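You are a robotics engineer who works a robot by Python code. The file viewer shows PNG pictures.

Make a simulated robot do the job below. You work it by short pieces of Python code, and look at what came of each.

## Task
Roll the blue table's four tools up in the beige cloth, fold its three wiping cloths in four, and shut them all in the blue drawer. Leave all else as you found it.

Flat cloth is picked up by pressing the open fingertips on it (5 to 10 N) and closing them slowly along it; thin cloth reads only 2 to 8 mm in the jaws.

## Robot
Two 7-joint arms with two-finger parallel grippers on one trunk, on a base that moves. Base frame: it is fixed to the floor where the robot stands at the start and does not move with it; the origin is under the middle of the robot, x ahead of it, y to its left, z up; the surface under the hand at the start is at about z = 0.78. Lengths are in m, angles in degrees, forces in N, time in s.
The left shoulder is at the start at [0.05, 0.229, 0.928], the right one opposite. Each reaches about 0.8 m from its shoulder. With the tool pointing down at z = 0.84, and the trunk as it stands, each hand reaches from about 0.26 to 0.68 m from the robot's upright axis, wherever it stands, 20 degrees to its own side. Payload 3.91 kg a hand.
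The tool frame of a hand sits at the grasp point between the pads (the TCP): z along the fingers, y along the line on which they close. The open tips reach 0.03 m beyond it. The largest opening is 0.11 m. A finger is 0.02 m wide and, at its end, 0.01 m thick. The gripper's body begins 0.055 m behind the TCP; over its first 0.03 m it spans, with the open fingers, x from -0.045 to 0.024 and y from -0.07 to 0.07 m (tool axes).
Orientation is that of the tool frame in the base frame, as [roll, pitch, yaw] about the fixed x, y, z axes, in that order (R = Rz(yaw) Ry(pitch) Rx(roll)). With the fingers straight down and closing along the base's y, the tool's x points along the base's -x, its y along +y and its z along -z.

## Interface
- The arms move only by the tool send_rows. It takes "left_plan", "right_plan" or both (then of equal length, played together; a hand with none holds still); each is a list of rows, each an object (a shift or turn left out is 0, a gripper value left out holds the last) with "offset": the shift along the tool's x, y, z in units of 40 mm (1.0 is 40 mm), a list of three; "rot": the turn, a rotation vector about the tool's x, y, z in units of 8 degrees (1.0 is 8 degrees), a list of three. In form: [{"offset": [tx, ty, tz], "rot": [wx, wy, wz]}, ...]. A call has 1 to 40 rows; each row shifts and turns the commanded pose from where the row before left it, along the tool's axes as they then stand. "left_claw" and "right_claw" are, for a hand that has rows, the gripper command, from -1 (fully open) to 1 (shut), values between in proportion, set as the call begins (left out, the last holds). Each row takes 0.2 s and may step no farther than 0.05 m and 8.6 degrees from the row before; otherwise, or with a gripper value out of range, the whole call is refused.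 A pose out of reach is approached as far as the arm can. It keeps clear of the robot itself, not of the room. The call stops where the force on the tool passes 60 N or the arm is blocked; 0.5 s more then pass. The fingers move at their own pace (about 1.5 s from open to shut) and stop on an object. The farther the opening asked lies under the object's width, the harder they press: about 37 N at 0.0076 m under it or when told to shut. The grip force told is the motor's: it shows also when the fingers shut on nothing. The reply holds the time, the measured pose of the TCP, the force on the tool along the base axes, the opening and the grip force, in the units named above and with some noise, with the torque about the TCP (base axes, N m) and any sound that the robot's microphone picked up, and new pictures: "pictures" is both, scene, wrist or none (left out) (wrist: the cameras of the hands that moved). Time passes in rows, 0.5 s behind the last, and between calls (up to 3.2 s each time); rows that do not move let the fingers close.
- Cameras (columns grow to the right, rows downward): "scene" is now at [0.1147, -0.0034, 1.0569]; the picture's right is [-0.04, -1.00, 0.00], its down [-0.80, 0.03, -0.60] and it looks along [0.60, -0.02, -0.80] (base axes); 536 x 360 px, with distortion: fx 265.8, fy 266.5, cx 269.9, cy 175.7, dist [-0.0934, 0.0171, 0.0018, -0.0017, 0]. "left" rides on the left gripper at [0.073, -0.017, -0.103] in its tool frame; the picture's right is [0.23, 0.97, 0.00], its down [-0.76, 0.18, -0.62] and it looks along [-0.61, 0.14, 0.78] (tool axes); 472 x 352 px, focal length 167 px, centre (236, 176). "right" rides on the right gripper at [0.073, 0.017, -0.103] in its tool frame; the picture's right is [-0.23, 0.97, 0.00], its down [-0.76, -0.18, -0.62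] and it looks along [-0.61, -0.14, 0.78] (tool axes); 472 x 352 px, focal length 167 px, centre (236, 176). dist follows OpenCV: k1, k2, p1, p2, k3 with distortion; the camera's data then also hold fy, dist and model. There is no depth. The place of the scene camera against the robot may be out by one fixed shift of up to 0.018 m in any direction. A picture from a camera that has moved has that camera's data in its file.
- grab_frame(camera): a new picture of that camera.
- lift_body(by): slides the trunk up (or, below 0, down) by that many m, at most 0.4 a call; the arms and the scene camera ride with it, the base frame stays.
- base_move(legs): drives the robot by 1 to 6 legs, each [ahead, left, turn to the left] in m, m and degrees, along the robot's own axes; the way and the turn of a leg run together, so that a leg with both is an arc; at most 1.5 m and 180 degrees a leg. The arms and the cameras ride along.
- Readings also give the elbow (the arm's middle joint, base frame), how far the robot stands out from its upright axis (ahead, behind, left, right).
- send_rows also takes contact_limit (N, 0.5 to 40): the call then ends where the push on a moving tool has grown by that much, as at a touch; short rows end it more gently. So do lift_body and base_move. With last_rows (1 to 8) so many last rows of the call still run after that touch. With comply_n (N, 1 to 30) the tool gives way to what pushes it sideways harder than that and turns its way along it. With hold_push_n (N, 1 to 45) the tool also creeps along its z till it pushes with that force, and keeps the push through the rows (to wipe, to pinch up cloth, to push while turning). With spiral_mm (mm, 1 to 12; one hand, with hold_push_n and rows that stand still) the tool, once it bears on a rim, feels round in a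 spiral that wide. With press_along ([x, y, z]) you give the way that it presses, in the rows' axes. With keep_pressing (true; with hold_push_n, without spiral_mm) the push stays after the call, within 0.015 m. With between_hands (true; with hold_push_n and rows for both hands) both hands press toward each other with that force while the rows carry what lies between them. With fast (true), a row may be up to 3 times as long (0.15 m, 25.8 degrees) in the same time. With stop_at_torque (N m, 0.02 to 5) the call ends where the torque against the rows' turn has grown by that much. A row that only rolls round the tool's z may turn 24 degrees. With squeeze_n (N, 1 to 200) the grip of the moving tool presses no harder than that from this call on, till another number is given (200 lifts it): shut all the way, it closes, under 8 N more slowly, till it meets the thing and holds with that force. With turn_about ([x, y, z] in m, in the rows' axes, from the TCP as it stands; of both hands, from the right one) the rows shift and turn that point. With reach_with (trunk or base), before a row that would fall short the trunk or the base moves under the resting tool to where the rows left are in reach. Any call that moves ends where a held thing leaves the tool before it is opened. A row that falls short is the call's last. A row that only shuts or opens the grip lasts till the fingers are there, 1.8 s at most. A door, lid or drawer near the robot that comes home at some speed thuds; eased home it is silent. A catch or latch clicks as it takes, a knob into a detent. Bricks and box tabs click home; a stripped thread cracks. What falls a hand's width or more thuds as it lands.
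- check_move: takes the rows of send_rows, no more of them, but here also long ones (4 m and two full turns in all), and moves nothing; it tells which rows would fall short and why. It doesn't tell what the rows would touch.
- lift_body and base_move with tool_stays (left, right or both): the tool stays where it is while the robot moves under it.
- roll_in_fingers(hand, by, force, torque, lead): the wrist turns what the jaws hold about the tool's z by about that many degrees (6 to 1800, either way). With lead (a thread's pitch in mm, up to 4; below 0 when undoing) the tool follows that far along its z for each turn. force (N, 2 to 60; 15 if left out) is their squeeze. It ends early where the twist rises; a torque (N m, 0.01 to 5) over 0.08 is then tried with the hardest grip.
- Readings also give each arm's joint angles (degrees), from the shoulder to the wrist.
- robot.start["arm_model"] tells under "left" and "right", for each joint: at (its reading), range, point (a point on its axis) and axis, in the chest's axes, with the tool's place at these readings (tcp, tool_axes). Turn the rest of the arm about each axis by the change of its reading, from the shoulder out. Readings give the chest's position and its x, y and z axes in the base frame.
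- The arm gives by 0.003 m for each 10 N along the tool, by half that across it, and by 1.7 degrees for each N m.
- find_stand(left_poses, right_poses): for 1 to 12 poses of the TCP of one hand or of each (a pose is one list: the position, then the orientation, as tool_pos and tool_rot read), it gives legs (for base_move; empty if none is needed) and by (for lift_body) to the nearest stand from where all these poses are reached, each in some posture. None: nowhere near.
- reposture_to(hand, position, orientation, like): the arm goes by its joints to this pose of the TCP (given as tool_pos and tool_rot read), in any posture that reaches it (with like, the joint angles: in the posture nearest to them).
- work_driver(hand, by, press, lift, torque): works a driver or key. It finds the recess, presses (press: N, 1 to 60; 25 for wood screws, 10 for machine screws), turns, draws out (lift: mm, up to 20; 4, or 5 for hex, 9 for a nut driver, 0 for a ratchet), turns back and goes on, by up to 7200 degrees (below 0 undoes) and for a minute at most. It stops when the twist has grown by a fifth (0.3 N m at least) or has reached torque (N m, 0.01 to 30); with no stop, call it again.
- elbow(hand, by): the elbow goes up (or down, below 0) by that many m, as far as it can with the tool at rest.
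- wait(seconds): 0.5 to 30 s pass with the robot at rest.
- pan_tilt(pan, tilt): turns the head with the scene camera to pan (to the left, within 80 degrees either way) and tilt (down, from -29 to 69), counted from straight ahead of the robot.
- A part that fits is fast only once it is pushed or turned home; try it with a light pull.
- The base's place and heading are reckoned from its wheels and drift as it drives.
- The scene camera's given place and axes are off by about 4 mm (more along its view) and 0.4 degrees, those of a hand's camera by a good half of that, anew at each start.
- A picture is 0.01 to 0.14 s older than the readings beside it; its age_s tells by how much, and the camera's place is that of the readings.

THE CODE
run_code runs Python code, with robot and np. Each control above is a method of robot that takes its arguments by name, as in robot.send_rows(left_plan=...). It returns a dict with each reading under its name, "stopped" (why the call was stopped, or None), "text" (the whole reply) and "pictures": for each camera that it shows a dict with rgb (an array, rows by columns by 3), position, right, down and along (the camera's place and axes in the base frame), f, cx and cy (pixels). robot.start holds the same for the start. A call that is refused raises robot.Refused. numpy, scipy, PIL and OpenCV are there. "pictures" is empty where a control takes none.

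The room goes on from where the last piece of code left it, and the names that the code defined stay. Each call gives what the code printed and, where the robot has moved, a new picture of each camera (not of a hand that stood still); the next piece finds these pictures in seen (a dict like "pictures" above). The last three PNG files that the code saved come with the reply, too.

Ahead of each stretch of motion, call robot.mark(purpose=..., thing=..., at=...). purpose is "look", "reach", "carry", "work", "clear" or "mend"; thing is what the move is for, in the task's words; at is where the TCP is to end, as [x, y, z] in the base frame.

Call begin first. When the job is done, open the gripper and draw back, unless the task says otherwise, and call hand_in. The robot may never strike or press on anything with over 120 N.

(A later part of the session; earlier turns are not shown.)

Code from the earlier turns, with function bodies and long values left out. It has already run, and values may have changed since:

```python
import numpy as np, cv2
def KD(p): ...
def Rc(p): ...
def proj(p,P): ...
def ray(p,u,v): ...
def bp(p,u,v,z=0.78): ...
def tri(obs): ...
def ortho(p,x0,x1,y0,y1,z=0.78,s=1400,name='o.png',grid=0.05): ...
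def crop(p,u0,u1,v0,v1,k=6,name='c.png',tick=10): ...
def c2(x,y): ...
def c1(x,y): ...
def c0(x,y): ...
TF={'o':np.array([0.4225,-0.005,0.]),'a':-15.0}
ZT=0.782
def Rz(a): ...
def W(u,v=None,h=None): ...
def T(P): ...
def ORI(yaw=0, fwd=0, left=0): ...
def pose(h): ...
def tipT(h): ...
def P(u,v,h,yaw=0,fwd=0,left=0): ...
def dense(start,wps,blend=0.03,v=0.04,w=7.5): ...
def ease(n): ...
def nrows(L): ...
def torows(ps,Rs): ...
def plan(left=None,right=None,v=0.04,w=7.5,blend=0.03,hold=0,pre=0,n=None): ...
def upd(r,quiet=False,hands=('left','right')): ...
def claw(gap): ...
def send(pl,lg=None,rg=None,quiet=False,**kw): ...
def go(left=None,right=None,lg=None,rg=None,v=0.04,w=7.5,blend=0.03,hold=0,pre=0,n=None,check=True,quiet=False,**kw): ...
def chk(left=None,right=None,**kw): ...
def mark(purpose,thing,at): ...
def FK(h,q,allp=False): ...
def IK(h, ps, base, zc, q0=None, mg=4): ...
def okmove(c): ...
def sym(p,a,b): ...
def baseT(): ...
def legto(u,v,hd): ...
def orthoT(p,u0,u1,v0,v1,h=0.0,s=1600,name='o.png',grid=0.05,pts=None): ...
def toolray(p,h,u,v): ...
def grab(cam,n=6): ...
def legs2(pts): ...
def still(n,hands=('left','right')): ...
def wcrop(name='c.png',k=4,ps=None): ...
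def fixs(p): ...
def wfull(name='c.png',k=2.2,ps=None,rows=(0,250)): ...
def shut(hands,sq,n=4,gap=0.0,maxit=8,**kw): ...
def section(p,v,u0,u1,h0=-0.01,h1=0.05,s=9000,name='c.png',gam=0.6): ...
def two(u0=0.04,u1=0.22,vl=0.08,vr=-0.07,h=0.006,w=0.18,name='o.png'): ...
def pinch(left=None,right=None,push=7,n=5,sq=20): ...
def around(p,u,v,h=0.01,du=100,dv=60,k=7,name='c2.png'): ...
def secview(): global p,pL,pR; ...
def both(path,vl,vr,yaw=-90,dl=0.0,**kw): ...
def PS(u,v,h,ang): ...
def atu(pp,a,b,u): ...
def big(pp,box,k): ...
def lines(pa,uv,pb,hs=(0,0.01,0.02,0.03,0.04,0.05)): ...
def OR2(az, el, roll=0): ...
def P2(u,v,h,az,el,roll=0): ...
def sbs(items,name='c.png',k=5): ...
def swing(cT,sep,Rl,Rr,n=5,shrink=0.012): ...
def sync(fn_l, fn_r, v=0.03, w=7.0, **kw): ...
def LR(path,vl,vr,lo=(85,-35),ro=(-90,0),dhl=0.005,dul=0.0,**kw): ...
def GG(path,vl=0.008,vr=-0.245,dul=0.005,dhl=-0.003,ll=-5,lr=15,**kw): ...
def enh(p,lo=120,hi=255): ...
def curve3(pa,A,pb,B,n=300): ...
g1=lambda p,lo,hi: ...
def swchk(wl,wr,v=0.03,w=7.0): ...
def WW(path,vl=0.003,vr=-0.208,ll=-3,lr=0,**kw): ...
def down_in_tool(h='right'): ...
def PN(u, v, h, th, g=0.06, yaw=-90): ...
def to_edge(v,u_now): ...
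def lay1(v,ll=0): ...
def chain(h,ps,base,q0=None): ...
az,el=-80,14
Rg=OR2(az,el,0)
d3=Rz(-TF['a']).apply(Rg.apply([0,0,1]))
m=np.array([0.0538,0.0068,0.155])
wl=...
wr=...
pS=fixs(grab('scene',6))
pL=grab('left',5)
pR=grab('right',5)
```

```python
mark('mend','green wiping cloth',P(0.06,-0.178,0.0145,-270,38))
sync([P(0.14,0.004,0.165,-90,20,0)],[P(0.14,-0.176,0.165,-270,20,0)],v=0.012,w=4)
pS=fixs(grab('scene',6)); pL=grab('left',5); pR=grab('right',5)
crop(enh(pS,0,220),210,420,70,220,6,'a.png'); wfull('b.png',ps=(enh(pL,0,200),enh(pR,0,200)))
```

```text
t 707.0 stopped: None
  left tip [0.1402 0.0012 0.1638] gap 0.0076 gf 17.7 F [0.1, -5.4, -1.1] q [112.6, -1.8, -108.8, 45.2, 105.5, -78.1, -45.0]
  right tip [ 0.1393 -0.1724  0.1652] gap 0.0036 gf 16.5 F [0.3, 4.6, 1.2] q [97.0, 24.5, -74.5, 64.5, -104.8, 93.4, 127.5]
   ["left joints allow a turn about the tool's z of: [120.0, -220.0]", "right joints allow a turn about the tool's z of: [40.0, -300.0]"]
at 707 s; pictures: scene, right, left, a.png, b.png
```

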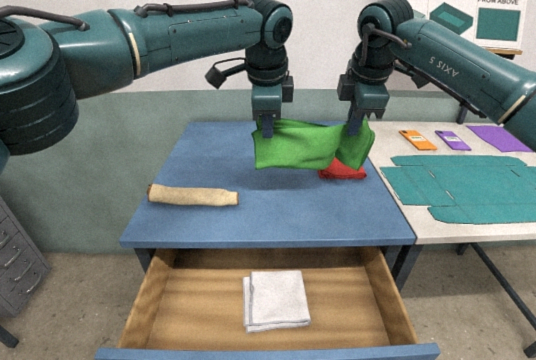

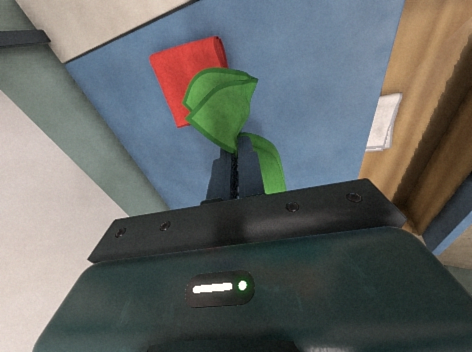

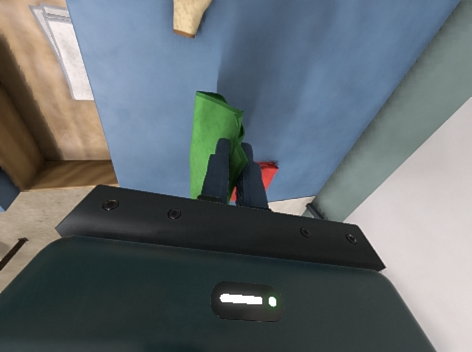

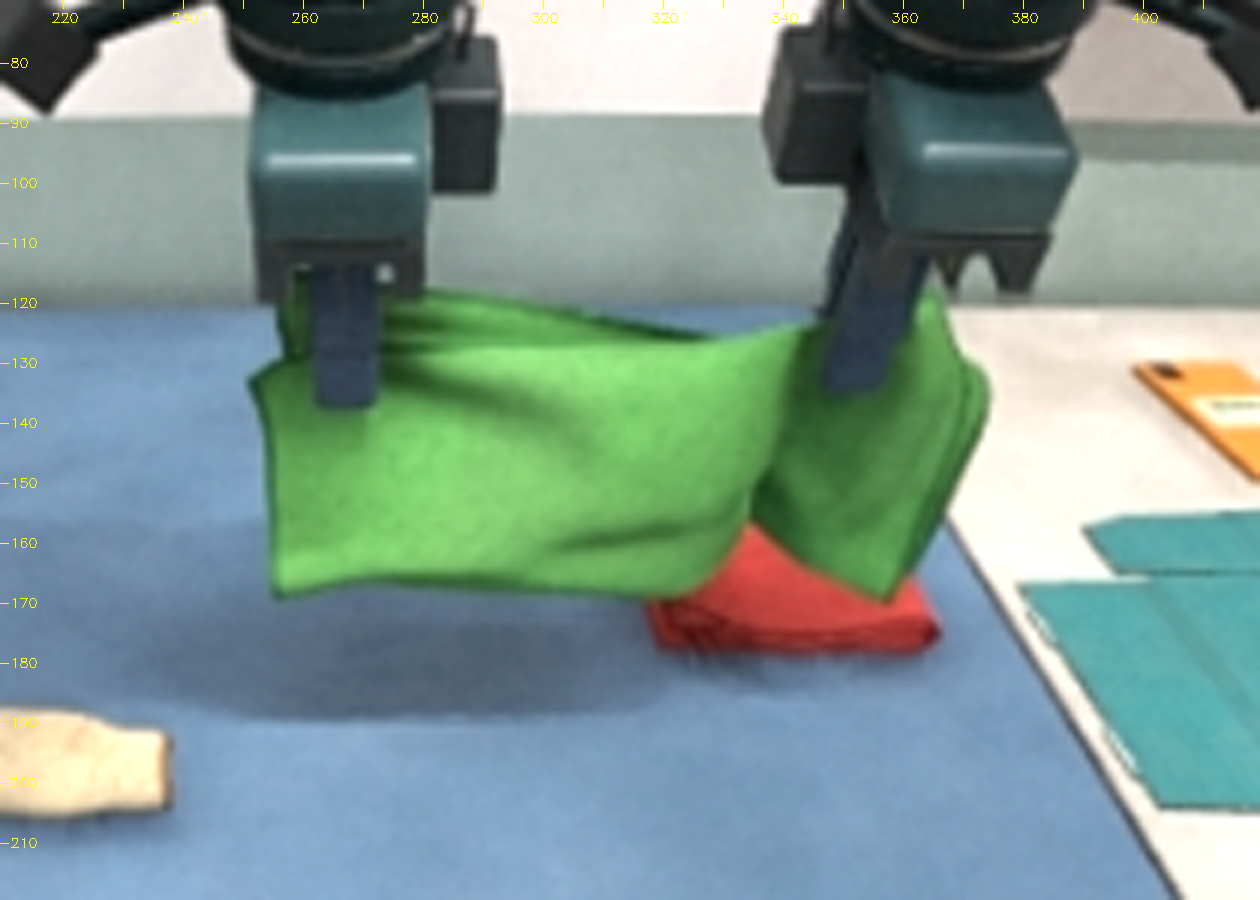

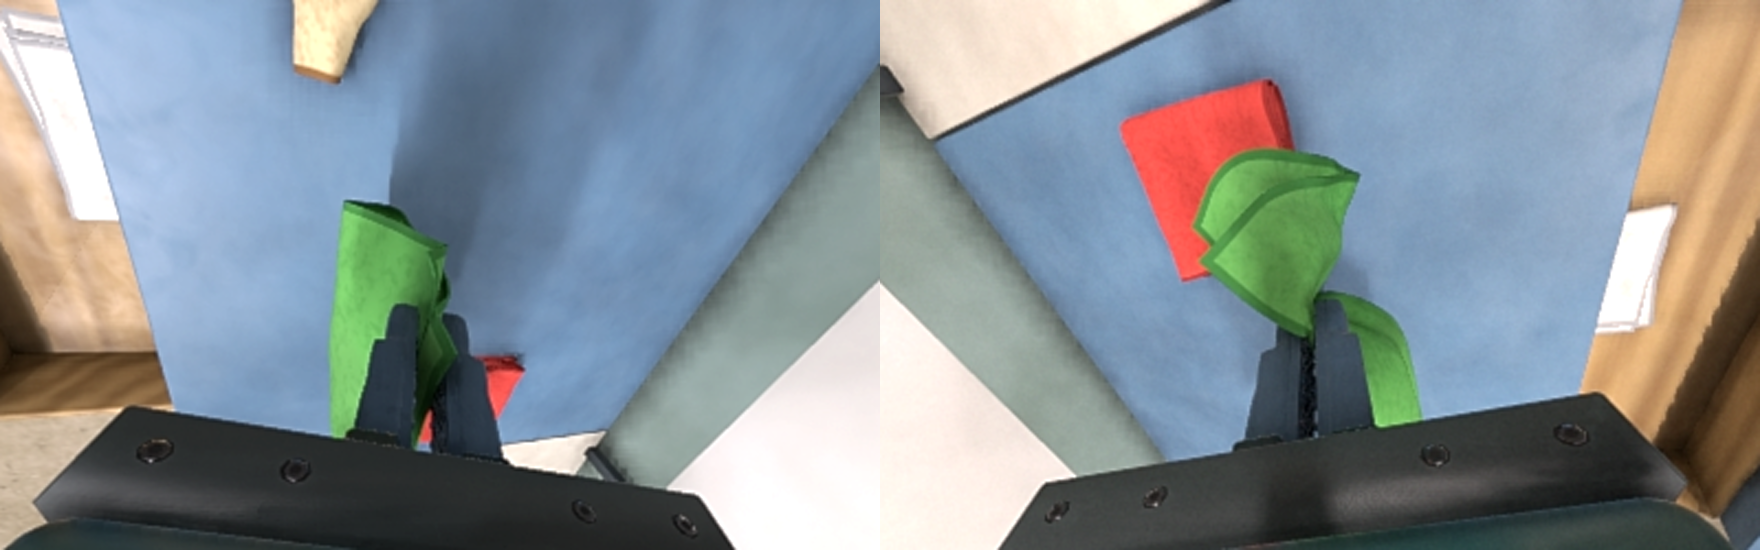

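```python
pR=grab('right',12); pL=grab('left',12); pS=fixs(grab('scene',14))
crop(enh(pR,20,200),175,300,60,205,8,'a.png'); crop(enh(pL,20,200),180,270,80,210,9,'b.png'); crop(enh(pS,0,200),245,385,108,178,10,'c.png')
print(T(pR['position']),T(pL['position']),T(pS['position']))
```

```text
[ 0.0775 -0.2459  0.2843] [0.0785 0.0751 0.2811] [-0.3599 -0.0027  0.3932]
at 707 s; pictures: a.png, b.png, c.png
```

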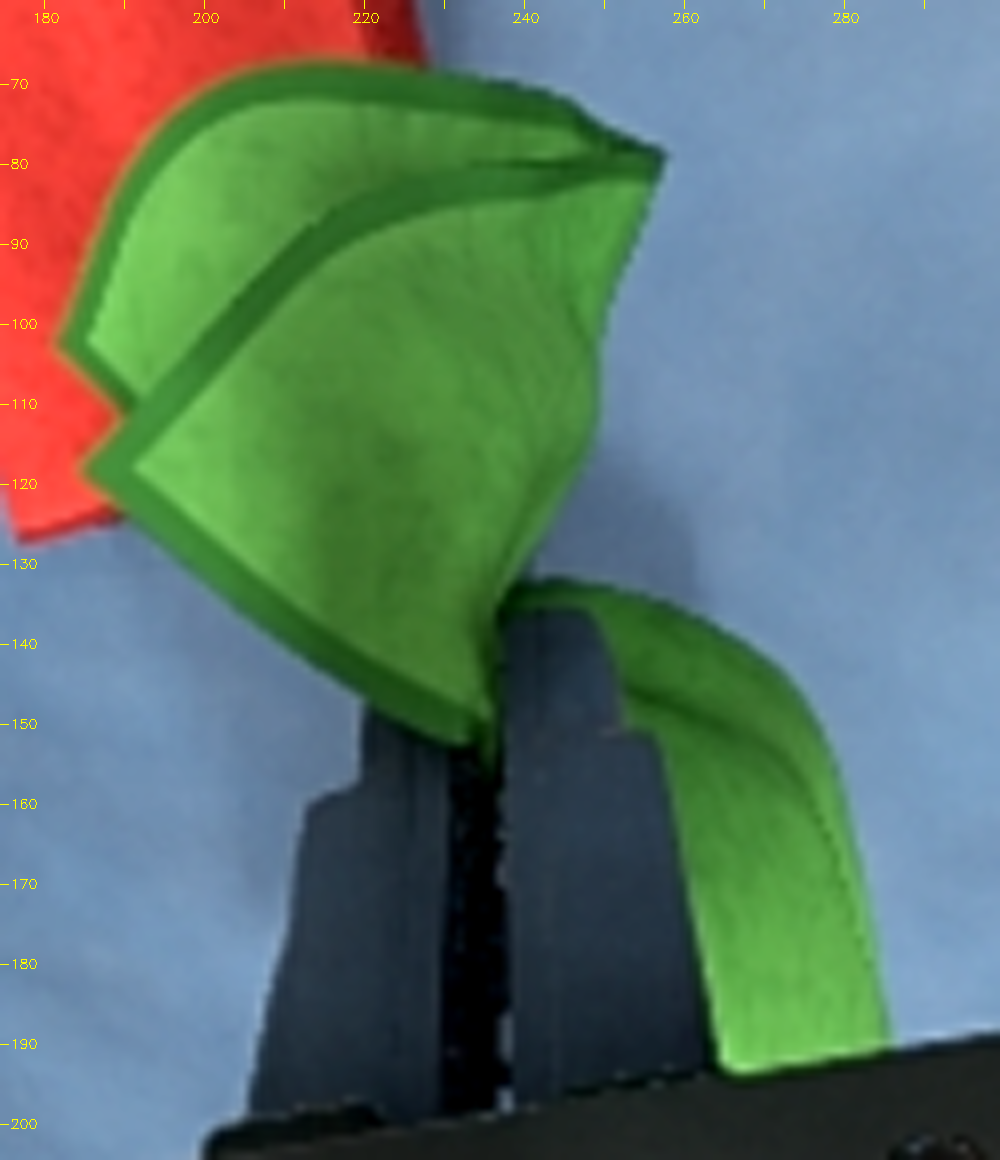

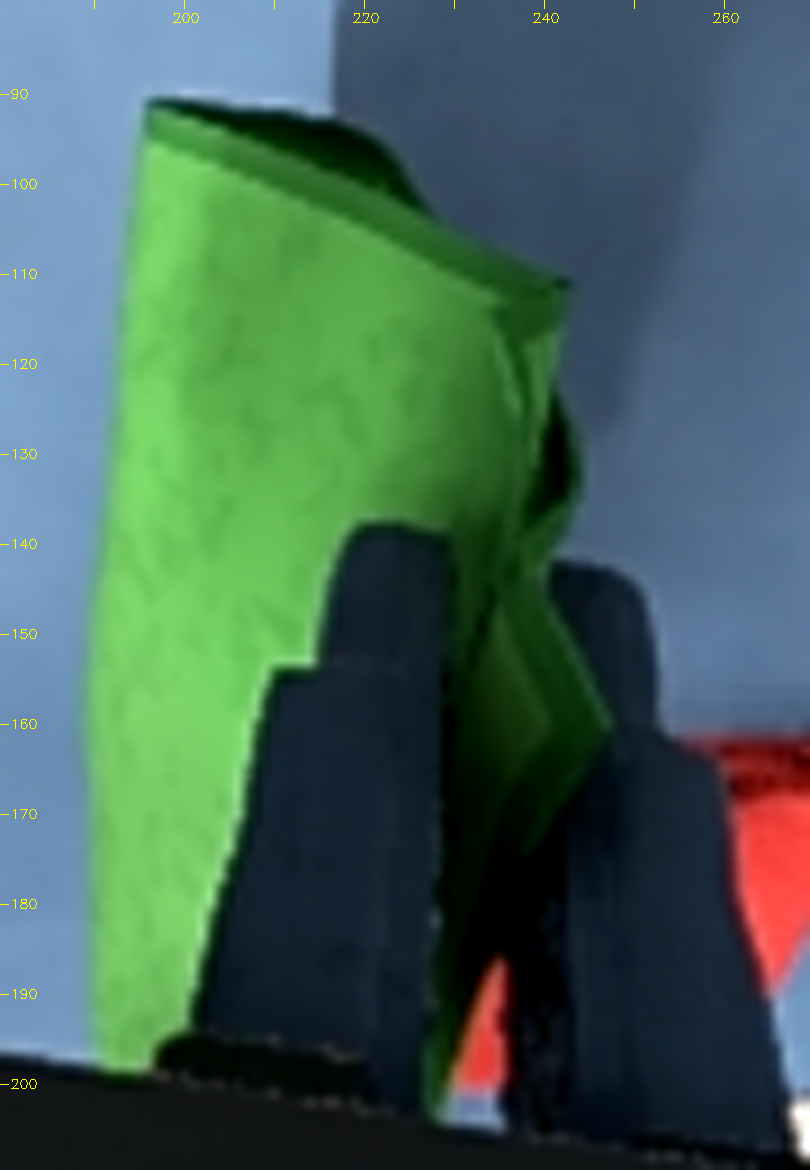

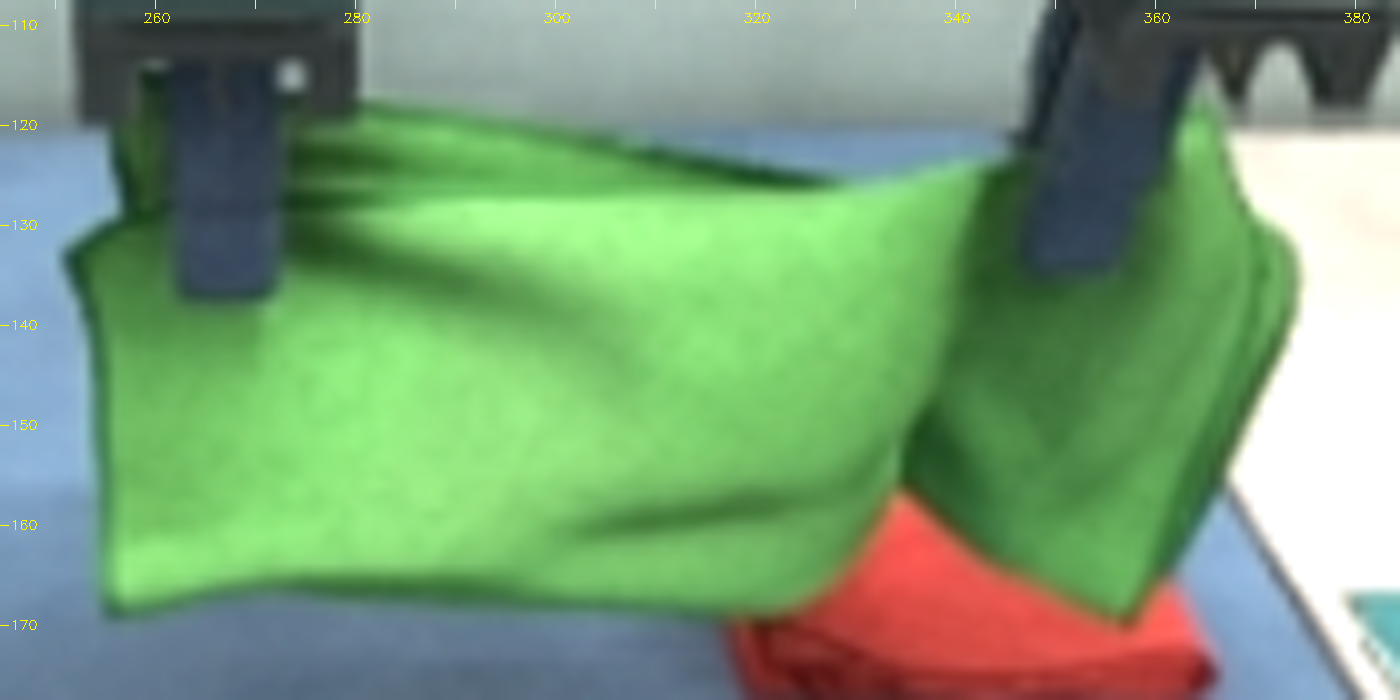

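```python
for nm,obs in [('BL',[(pS,255,169),(pL,196,91)]),('FL',[(pS,357,170),(pR,257,79)]),('NL1',[(pS,364,117),(pR,185,118)]),('NR4',[(pS,251,133),(pL,243,111)]),('pleat',[(pS,334,157),(pR,240,133)]),('bulge',[(pS,324,168),(pR,277,148)])]:
    X,e=tri(obs); print(nm,T(X),np.round(e,4))
print([T(bp(pS,*a,ZT+0.004)).round(3).tolist() for a in [(318,177),(366,176),(238,191),(238,204)]])
```

```text
BL [0.1151 0.0266 0.0894] [0.0009 0.0009]
FL [ 0.1405 -0.2043  0.0686] [0.0023 0.0023]
NL1 [ 0.1688 -0.2074  0.1828] [0.0035 0.0035]
NR4 [0.1386 0.0346 0.1613] [0.0002 0.0002]
pleat [ 0.1653 -0.1508  0.0902] [0.001 0.001]
bulge [ 0.12   -0.1219  0.0869] [0.0016 0.0016]
[[0.209, -0.13, 0.004], [0.214, -0.259, 0.004], [0.15, 0.073, 0.004], [0.102, 0.068, 0.004]]
at 707 s; pictures: none, as the robot has not moved
```

```python
path=[(0.168,-0.012,0.115,22),(0.174,-0.014,0.086,25),(0.162,0.002,0.069,28),(0.125,0.004,0.046,32),(0.088,0.002,0.025,36),(0.064,0.0,0.016,38)]
sync([P(u,dv+0.002,h,-90,f) for u,dv,h,f in path],[P(u,dv-0.168,h,-270,f) for u,dv,h,f in path],v=0.014,w=4)
r=upd(robot.pan_tilt(pan=-4,tilt=44),True)
pS=fixs(grab('scene',8)); pL=grab('left',5); pR=grab('right',5)
wfull('b.png',ps=(enh(pL,0,200),enh(pR,0,200)))
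orthoT(enh(pS,0,220),-0.04,0.26,-0.3,0.1,h=0.003,s=2800,grid=0.02,name='a.png');
```

```text
t 711.5 stopped: None
  left tip [0.0631 0.0035 0.0159] gap 0.0076 gf 17.7 F [0.9, -5.2, -0.8] q [114.4, 5.5, -127.3, 94.5, 70.1, -54.5, 9.9]
  right tip [ 0.0635 -0.1691  0.0157] gap 0.0036 gf 16.2 F [0.2, 3.8, 0.5] q [78.5, 43.6, -83.4, 108.6, -133.0, 75.8, 158.2]
   ["left joints allow a turn about the tool's z of: [190.0, -240.0]", "right joints allow a turn about the tool's z of: [50.0, -360.0]"]
at 713 s; pictures: scene, right, left, b.png, a.png
```

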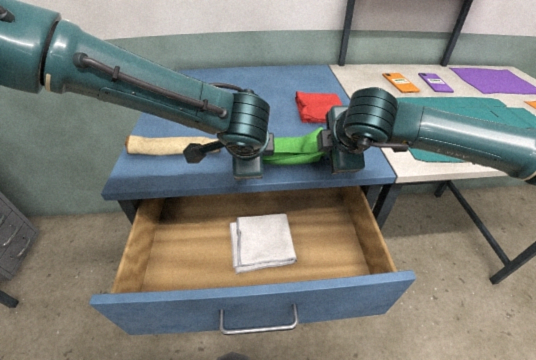

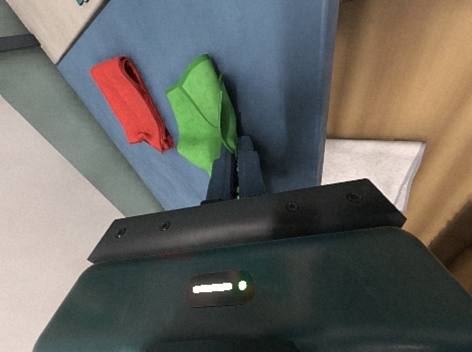

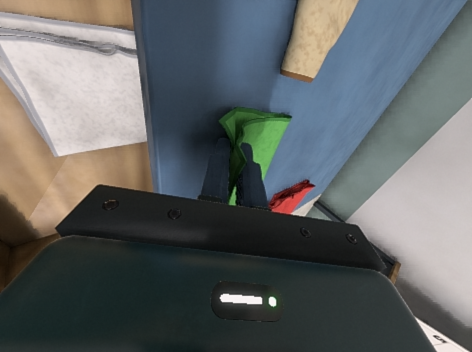

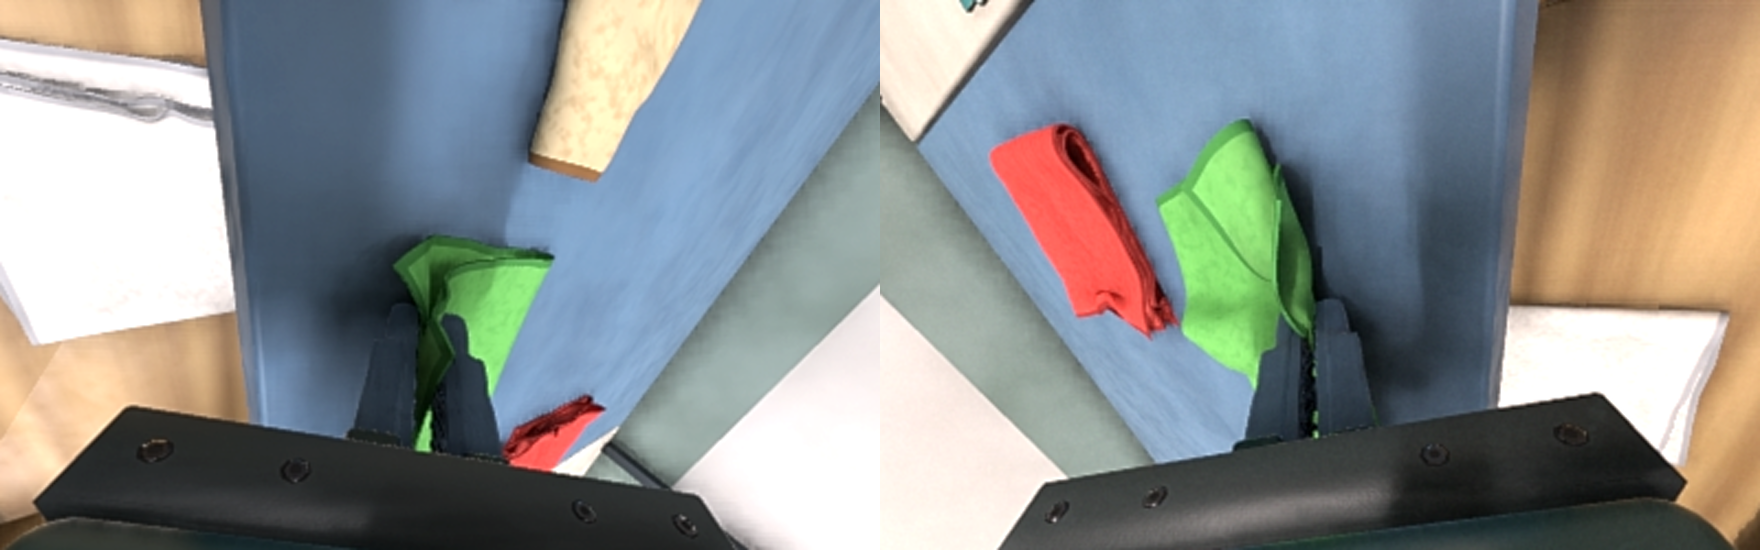

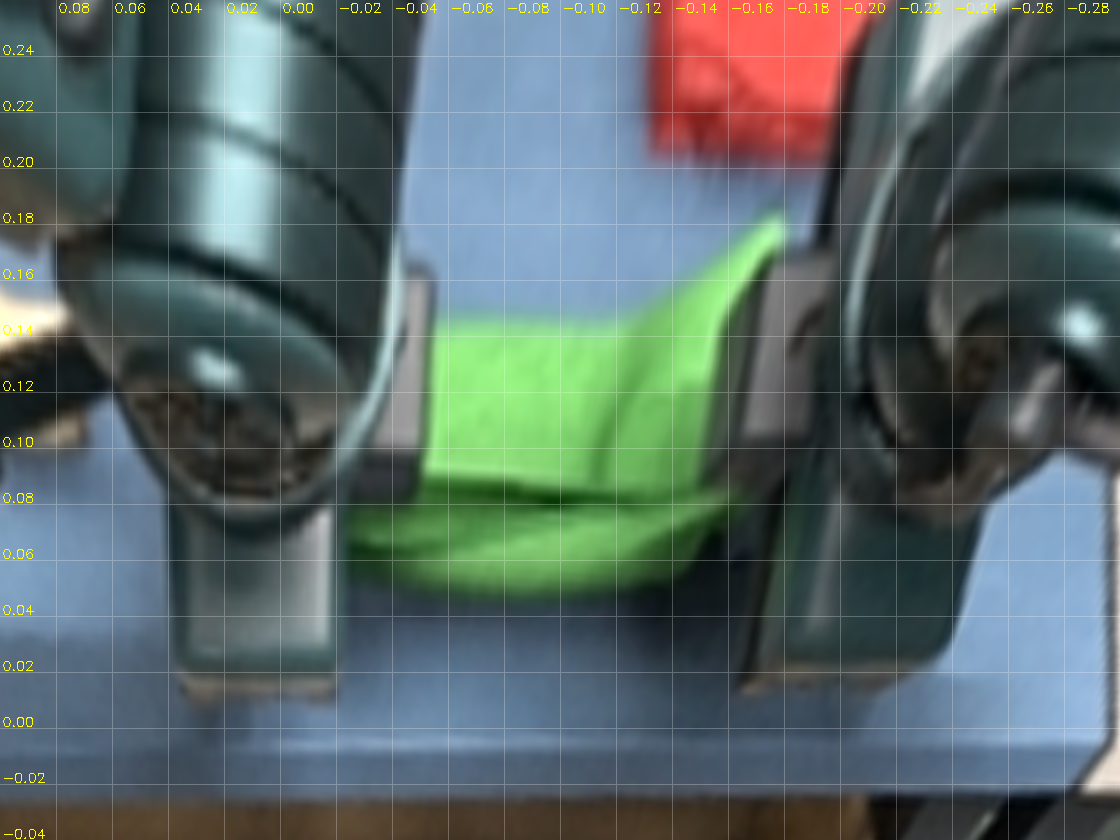

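```python
pR=grab('right',10); pL=grab('left',10)
crop(enh(pR,20,200),150,275,45,205,7,'a.png'); crop(enh(pL,20,200),200,305,95,210,9,'b.png')
two(u0=0.0,u1=0.22,vl=-0.1,vr=-0.3,h=0.003,w=0.18,name='c.png')
```

```text
at 713 s; pictures: a.png, b.png, c.png
```

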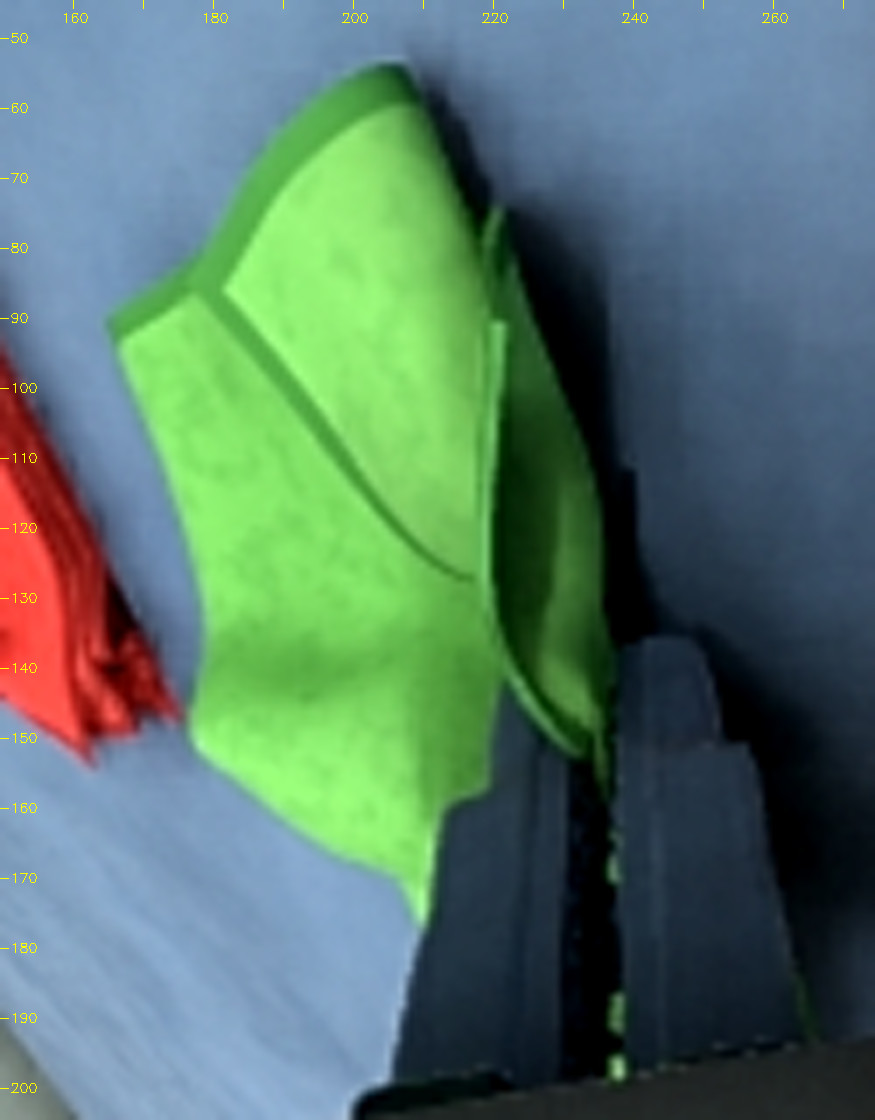

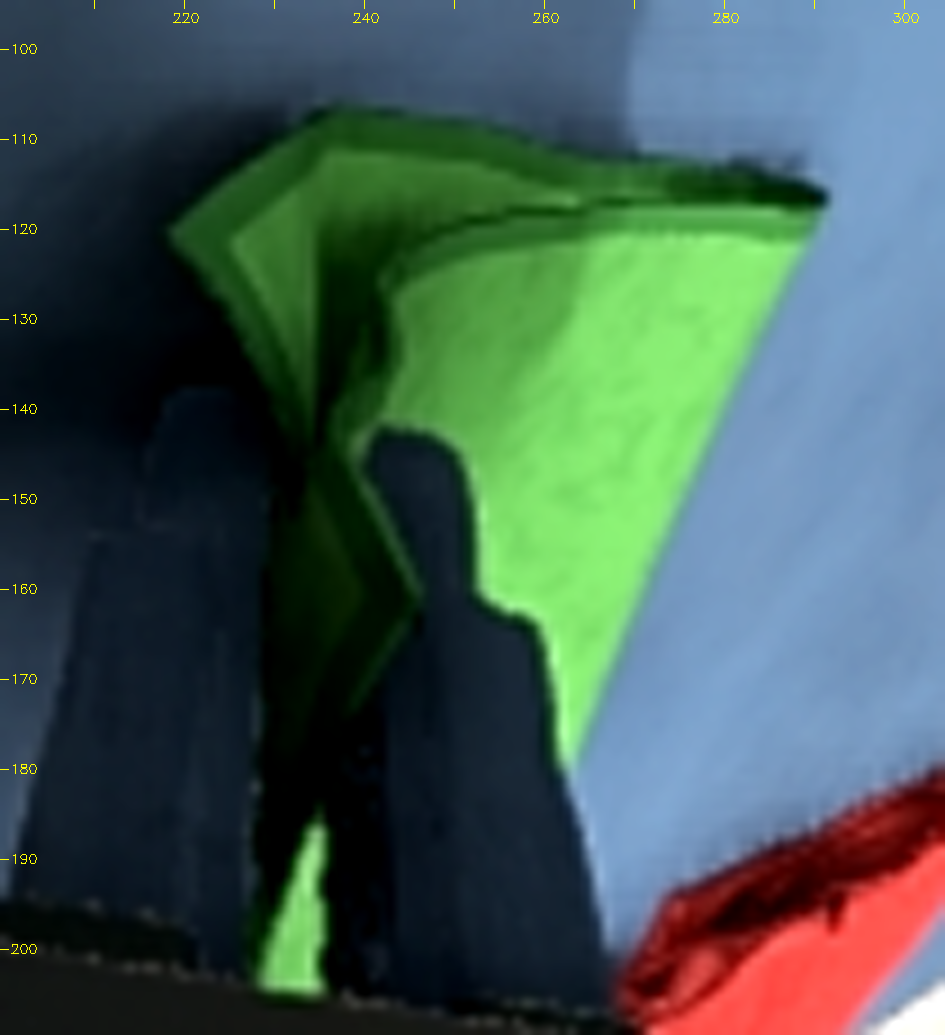

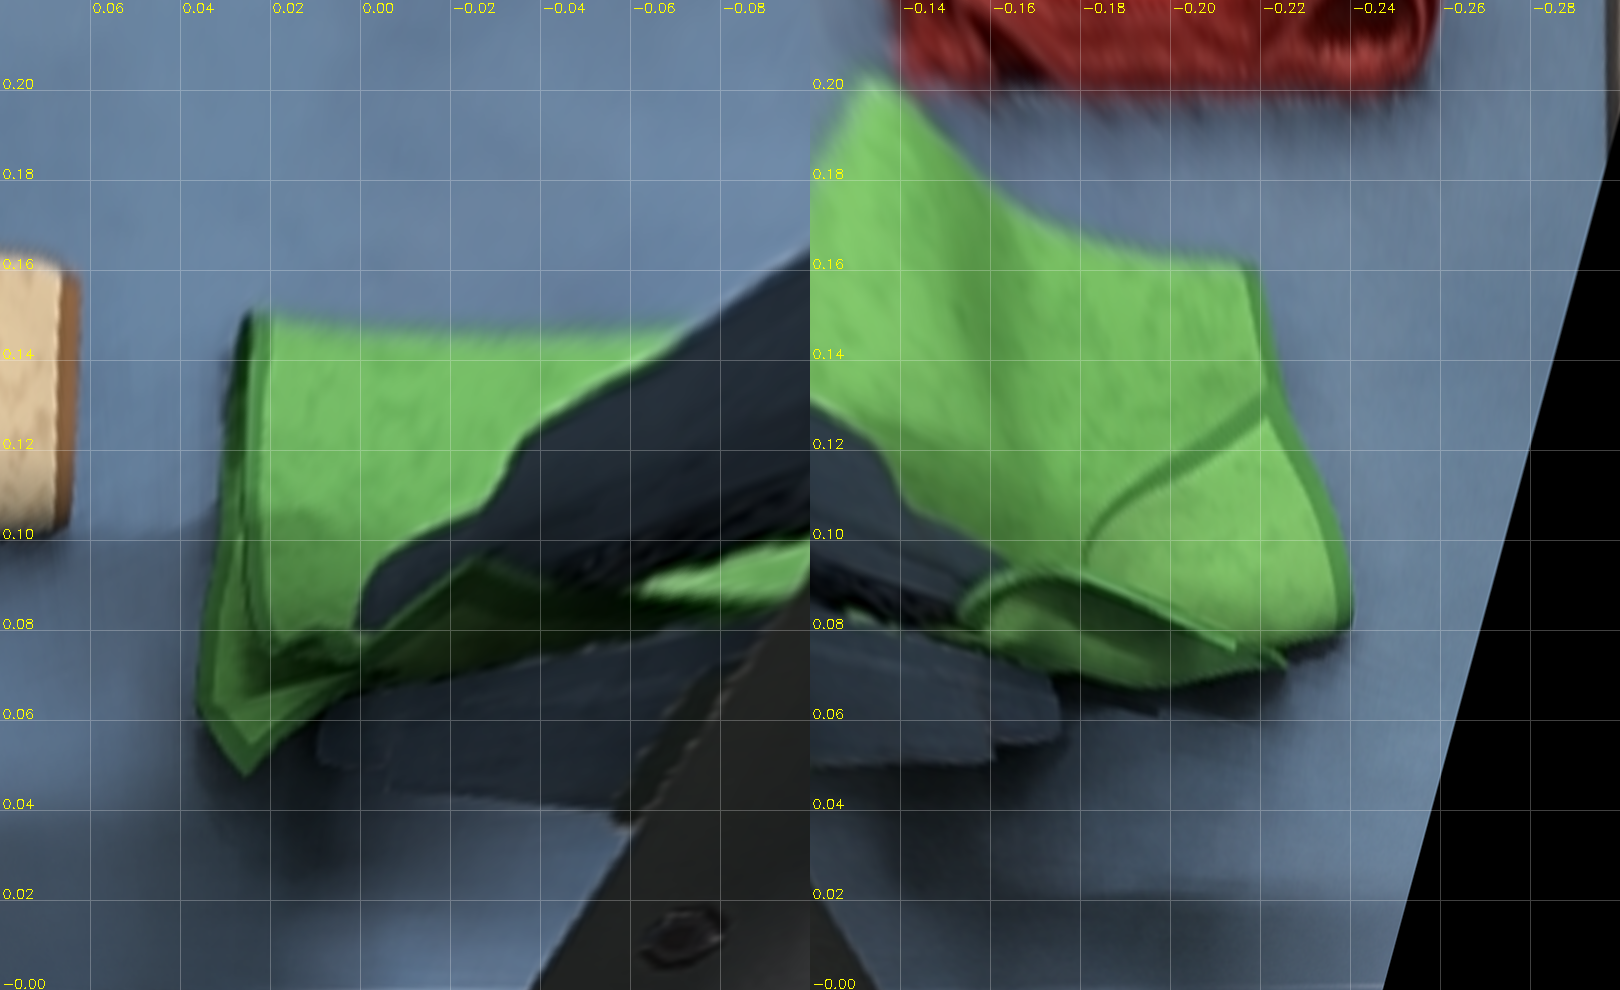

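```python
mark("mend","green wiping cloth",P(0.022,-0.21,0.045,-270,6))
sync([P(0.060,0.0005,0.0145,-90,30,0)],[P(0.060,-0.166,0.0135,-270,30,0)],w=4,lg=0.02,rg=0.016,squeeze_n=200,quiet=True)
sync([P(0.043,0.002,0.012,-90,20),P(0.024,0.008,0.0115,-90,14),P(0.008,0.014,0.013,-90,12),P(0.004,0.02,0.045,-90,10)],
     [P(0.048,-0.172,0.011,-270,18),P(0.034,-0.188,0.0105,-270,12),P(0.024,-0.21,0.0115,-270,10),P(0.02,-0.218,0.045,-265,10)],v=0.011,w=5)
pS=fixs(grab('scene',6)); pL=grab('left',6); pR=grab('right',6)
two(u0=-0.02,u1=0.22,vl=-0.1,vr=-0.3,h=0.003,w=0.2,name='c.png')
orthoT(enh(pS,0,220),-0.04,0.26,-0.3,0.1,h=0.003,s=2800,grid=0.02,name='a.png');
```

```text
t 716.6 stopped: None
  left tip [0.0044 0.0204 0.0449] gap 0.0194 gf 0.0 F [0.5, -0.5, 0.0] q [113.4, 12.5, -115.9, 88.2, 104.4, -68.1, -20.2]
  right tip [ 0.0199 -0.2182  0.0452] gap 0.0155 gf 0.1 F [-0.1, 0.1, 0.2] q [85.5, 45.1, -78.7, 96.9, -100.2, 92.1, 135.6]
   ["left joints allow a turn about the tool's z of: [150.0, -210.0]", "right joints allow a turn about the tool's z of: [40.0, -300.0]"]
at 717 s; pictures: scene, right, left, c.png, a.png
```

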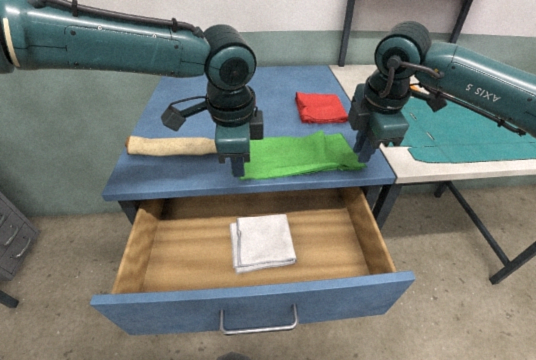

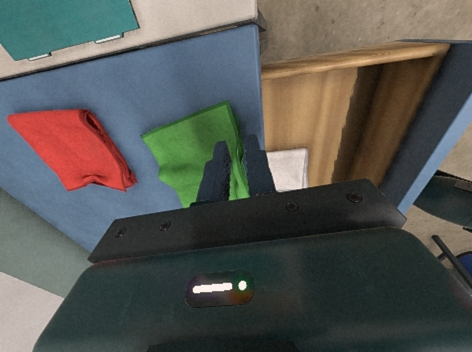

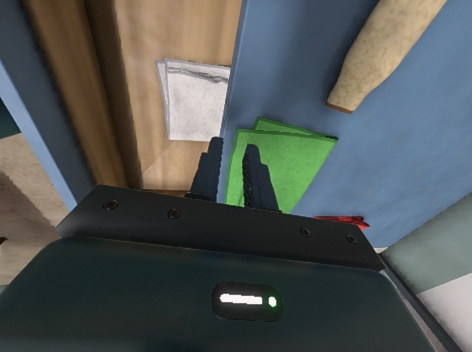

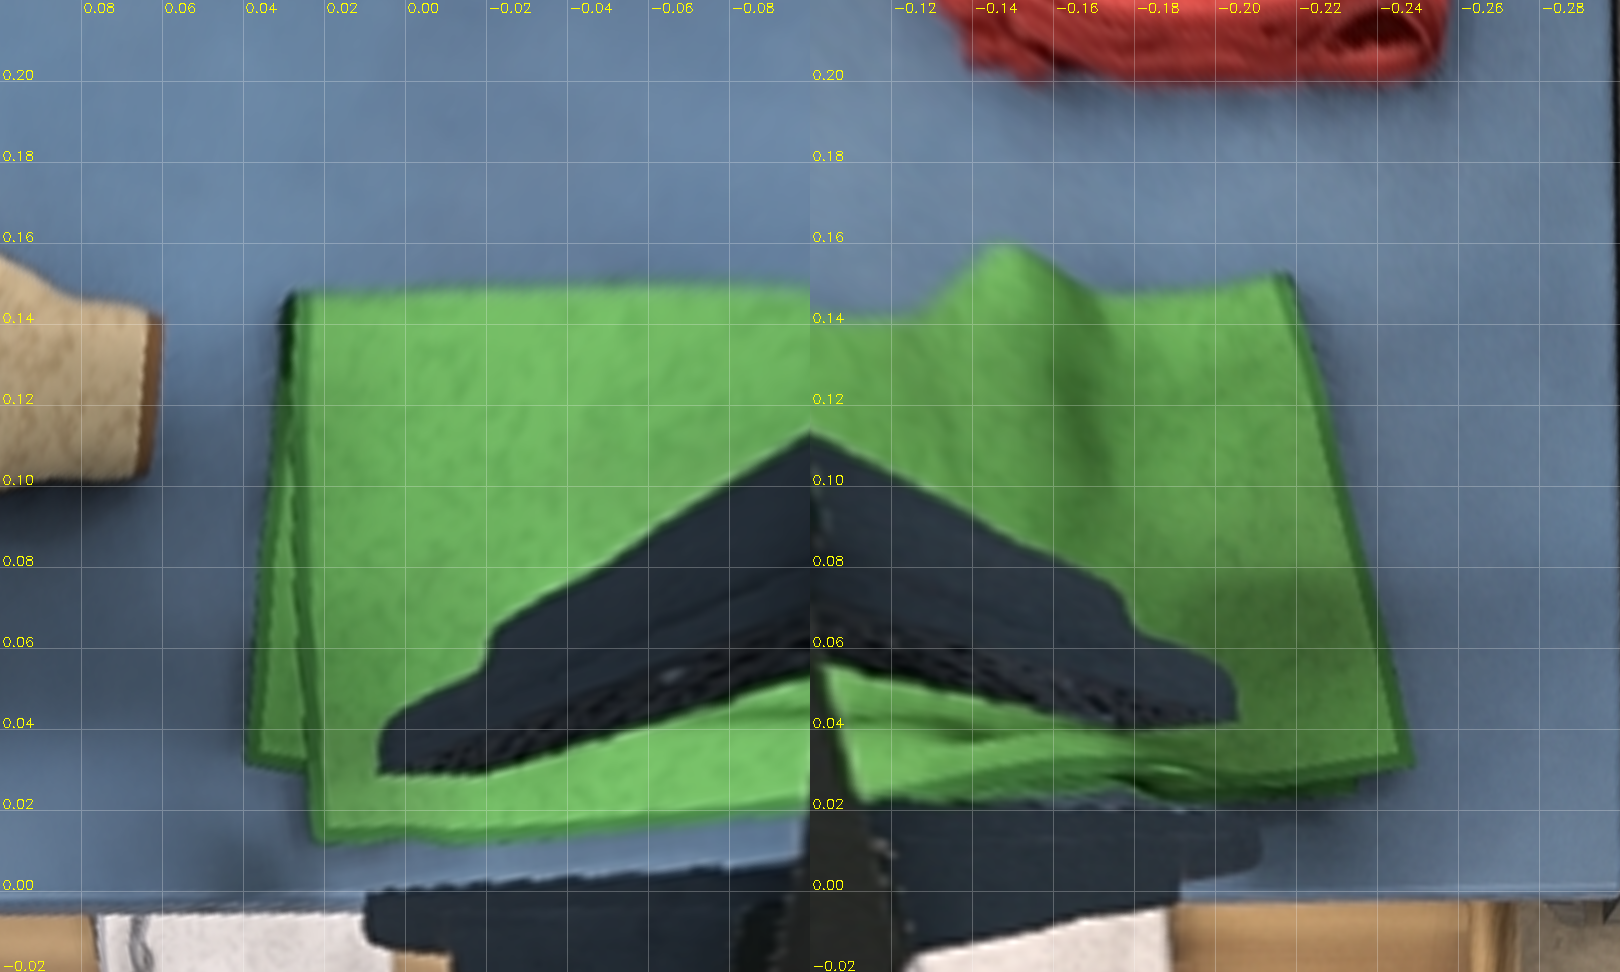

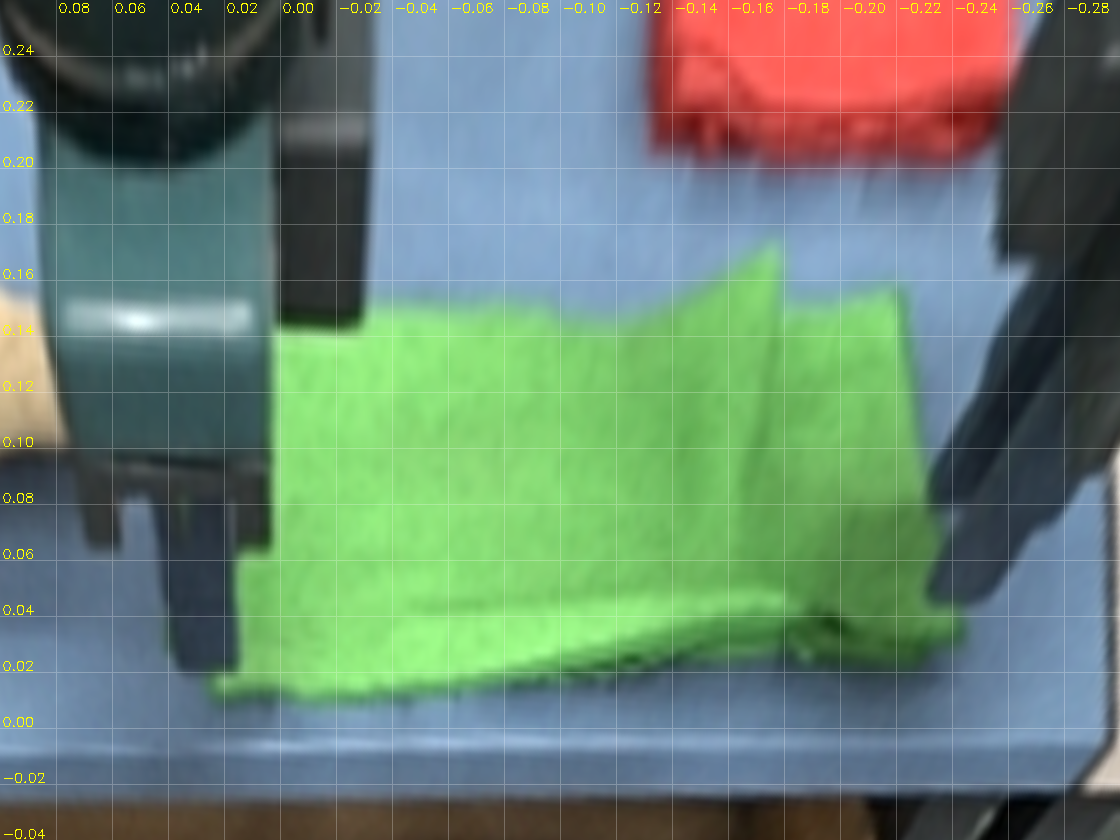

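```python
mark("mend","green wiping cloth",P(0.094,-0.218,0.003,14,6))
wr=[P(0.04,-0.22,0.06,-185,8),P(0.065,-0.222,0.06,-95,6),P(0.096,-0.221,0.033,14,6,2)]
wl=[P(-0.01,0.12,0.09,-86,8),P(-0.03,0.24,0.115,-82,6),P(-0.04,0.335,0.12,-80,5)]
sync(wl,wr,v=0.04,w=8.4,rg=0.038,lg=0.054)
pS=fixs(grab('scene',6)); pR=grab('right',6)
orthoT(enh(pR,0,220),0.0,0.2,-0.3,-0.1,h=0.002,s=4500,grid=0.02,name='b.png');
orthoT(enh(pS,0,220),-0.04,0.26,-0.3,0.1,h=0.003,s=2800,grid=0.02,name='a.png');
```

```text
t 724.2 stopped: None
  left tip [-0.0406  0.335   0.119 ] gap 0.0536 gf 0.0 F [0.6, -0.6, -0.2] q [130.8, 60.8, -123.2, 101.0, 106.0, -85.8, -45.1]
  right tip [ 0.0958 -0.22    0.0327] gap 0.0374 gf 0.1 F [-0.3, -0.2, 0.5] q [88.9, 33.3, -84.2, 69.0, -94.6, 88.4, -158.9]
   ["left joints allow a turn about the tool's z of: [120.0, -220.0]", "right joints allow a turn about the tool's z of: [330.0, -10.0]"]
at 724 s; pictures: scene, right, left, b.png, a.png
```

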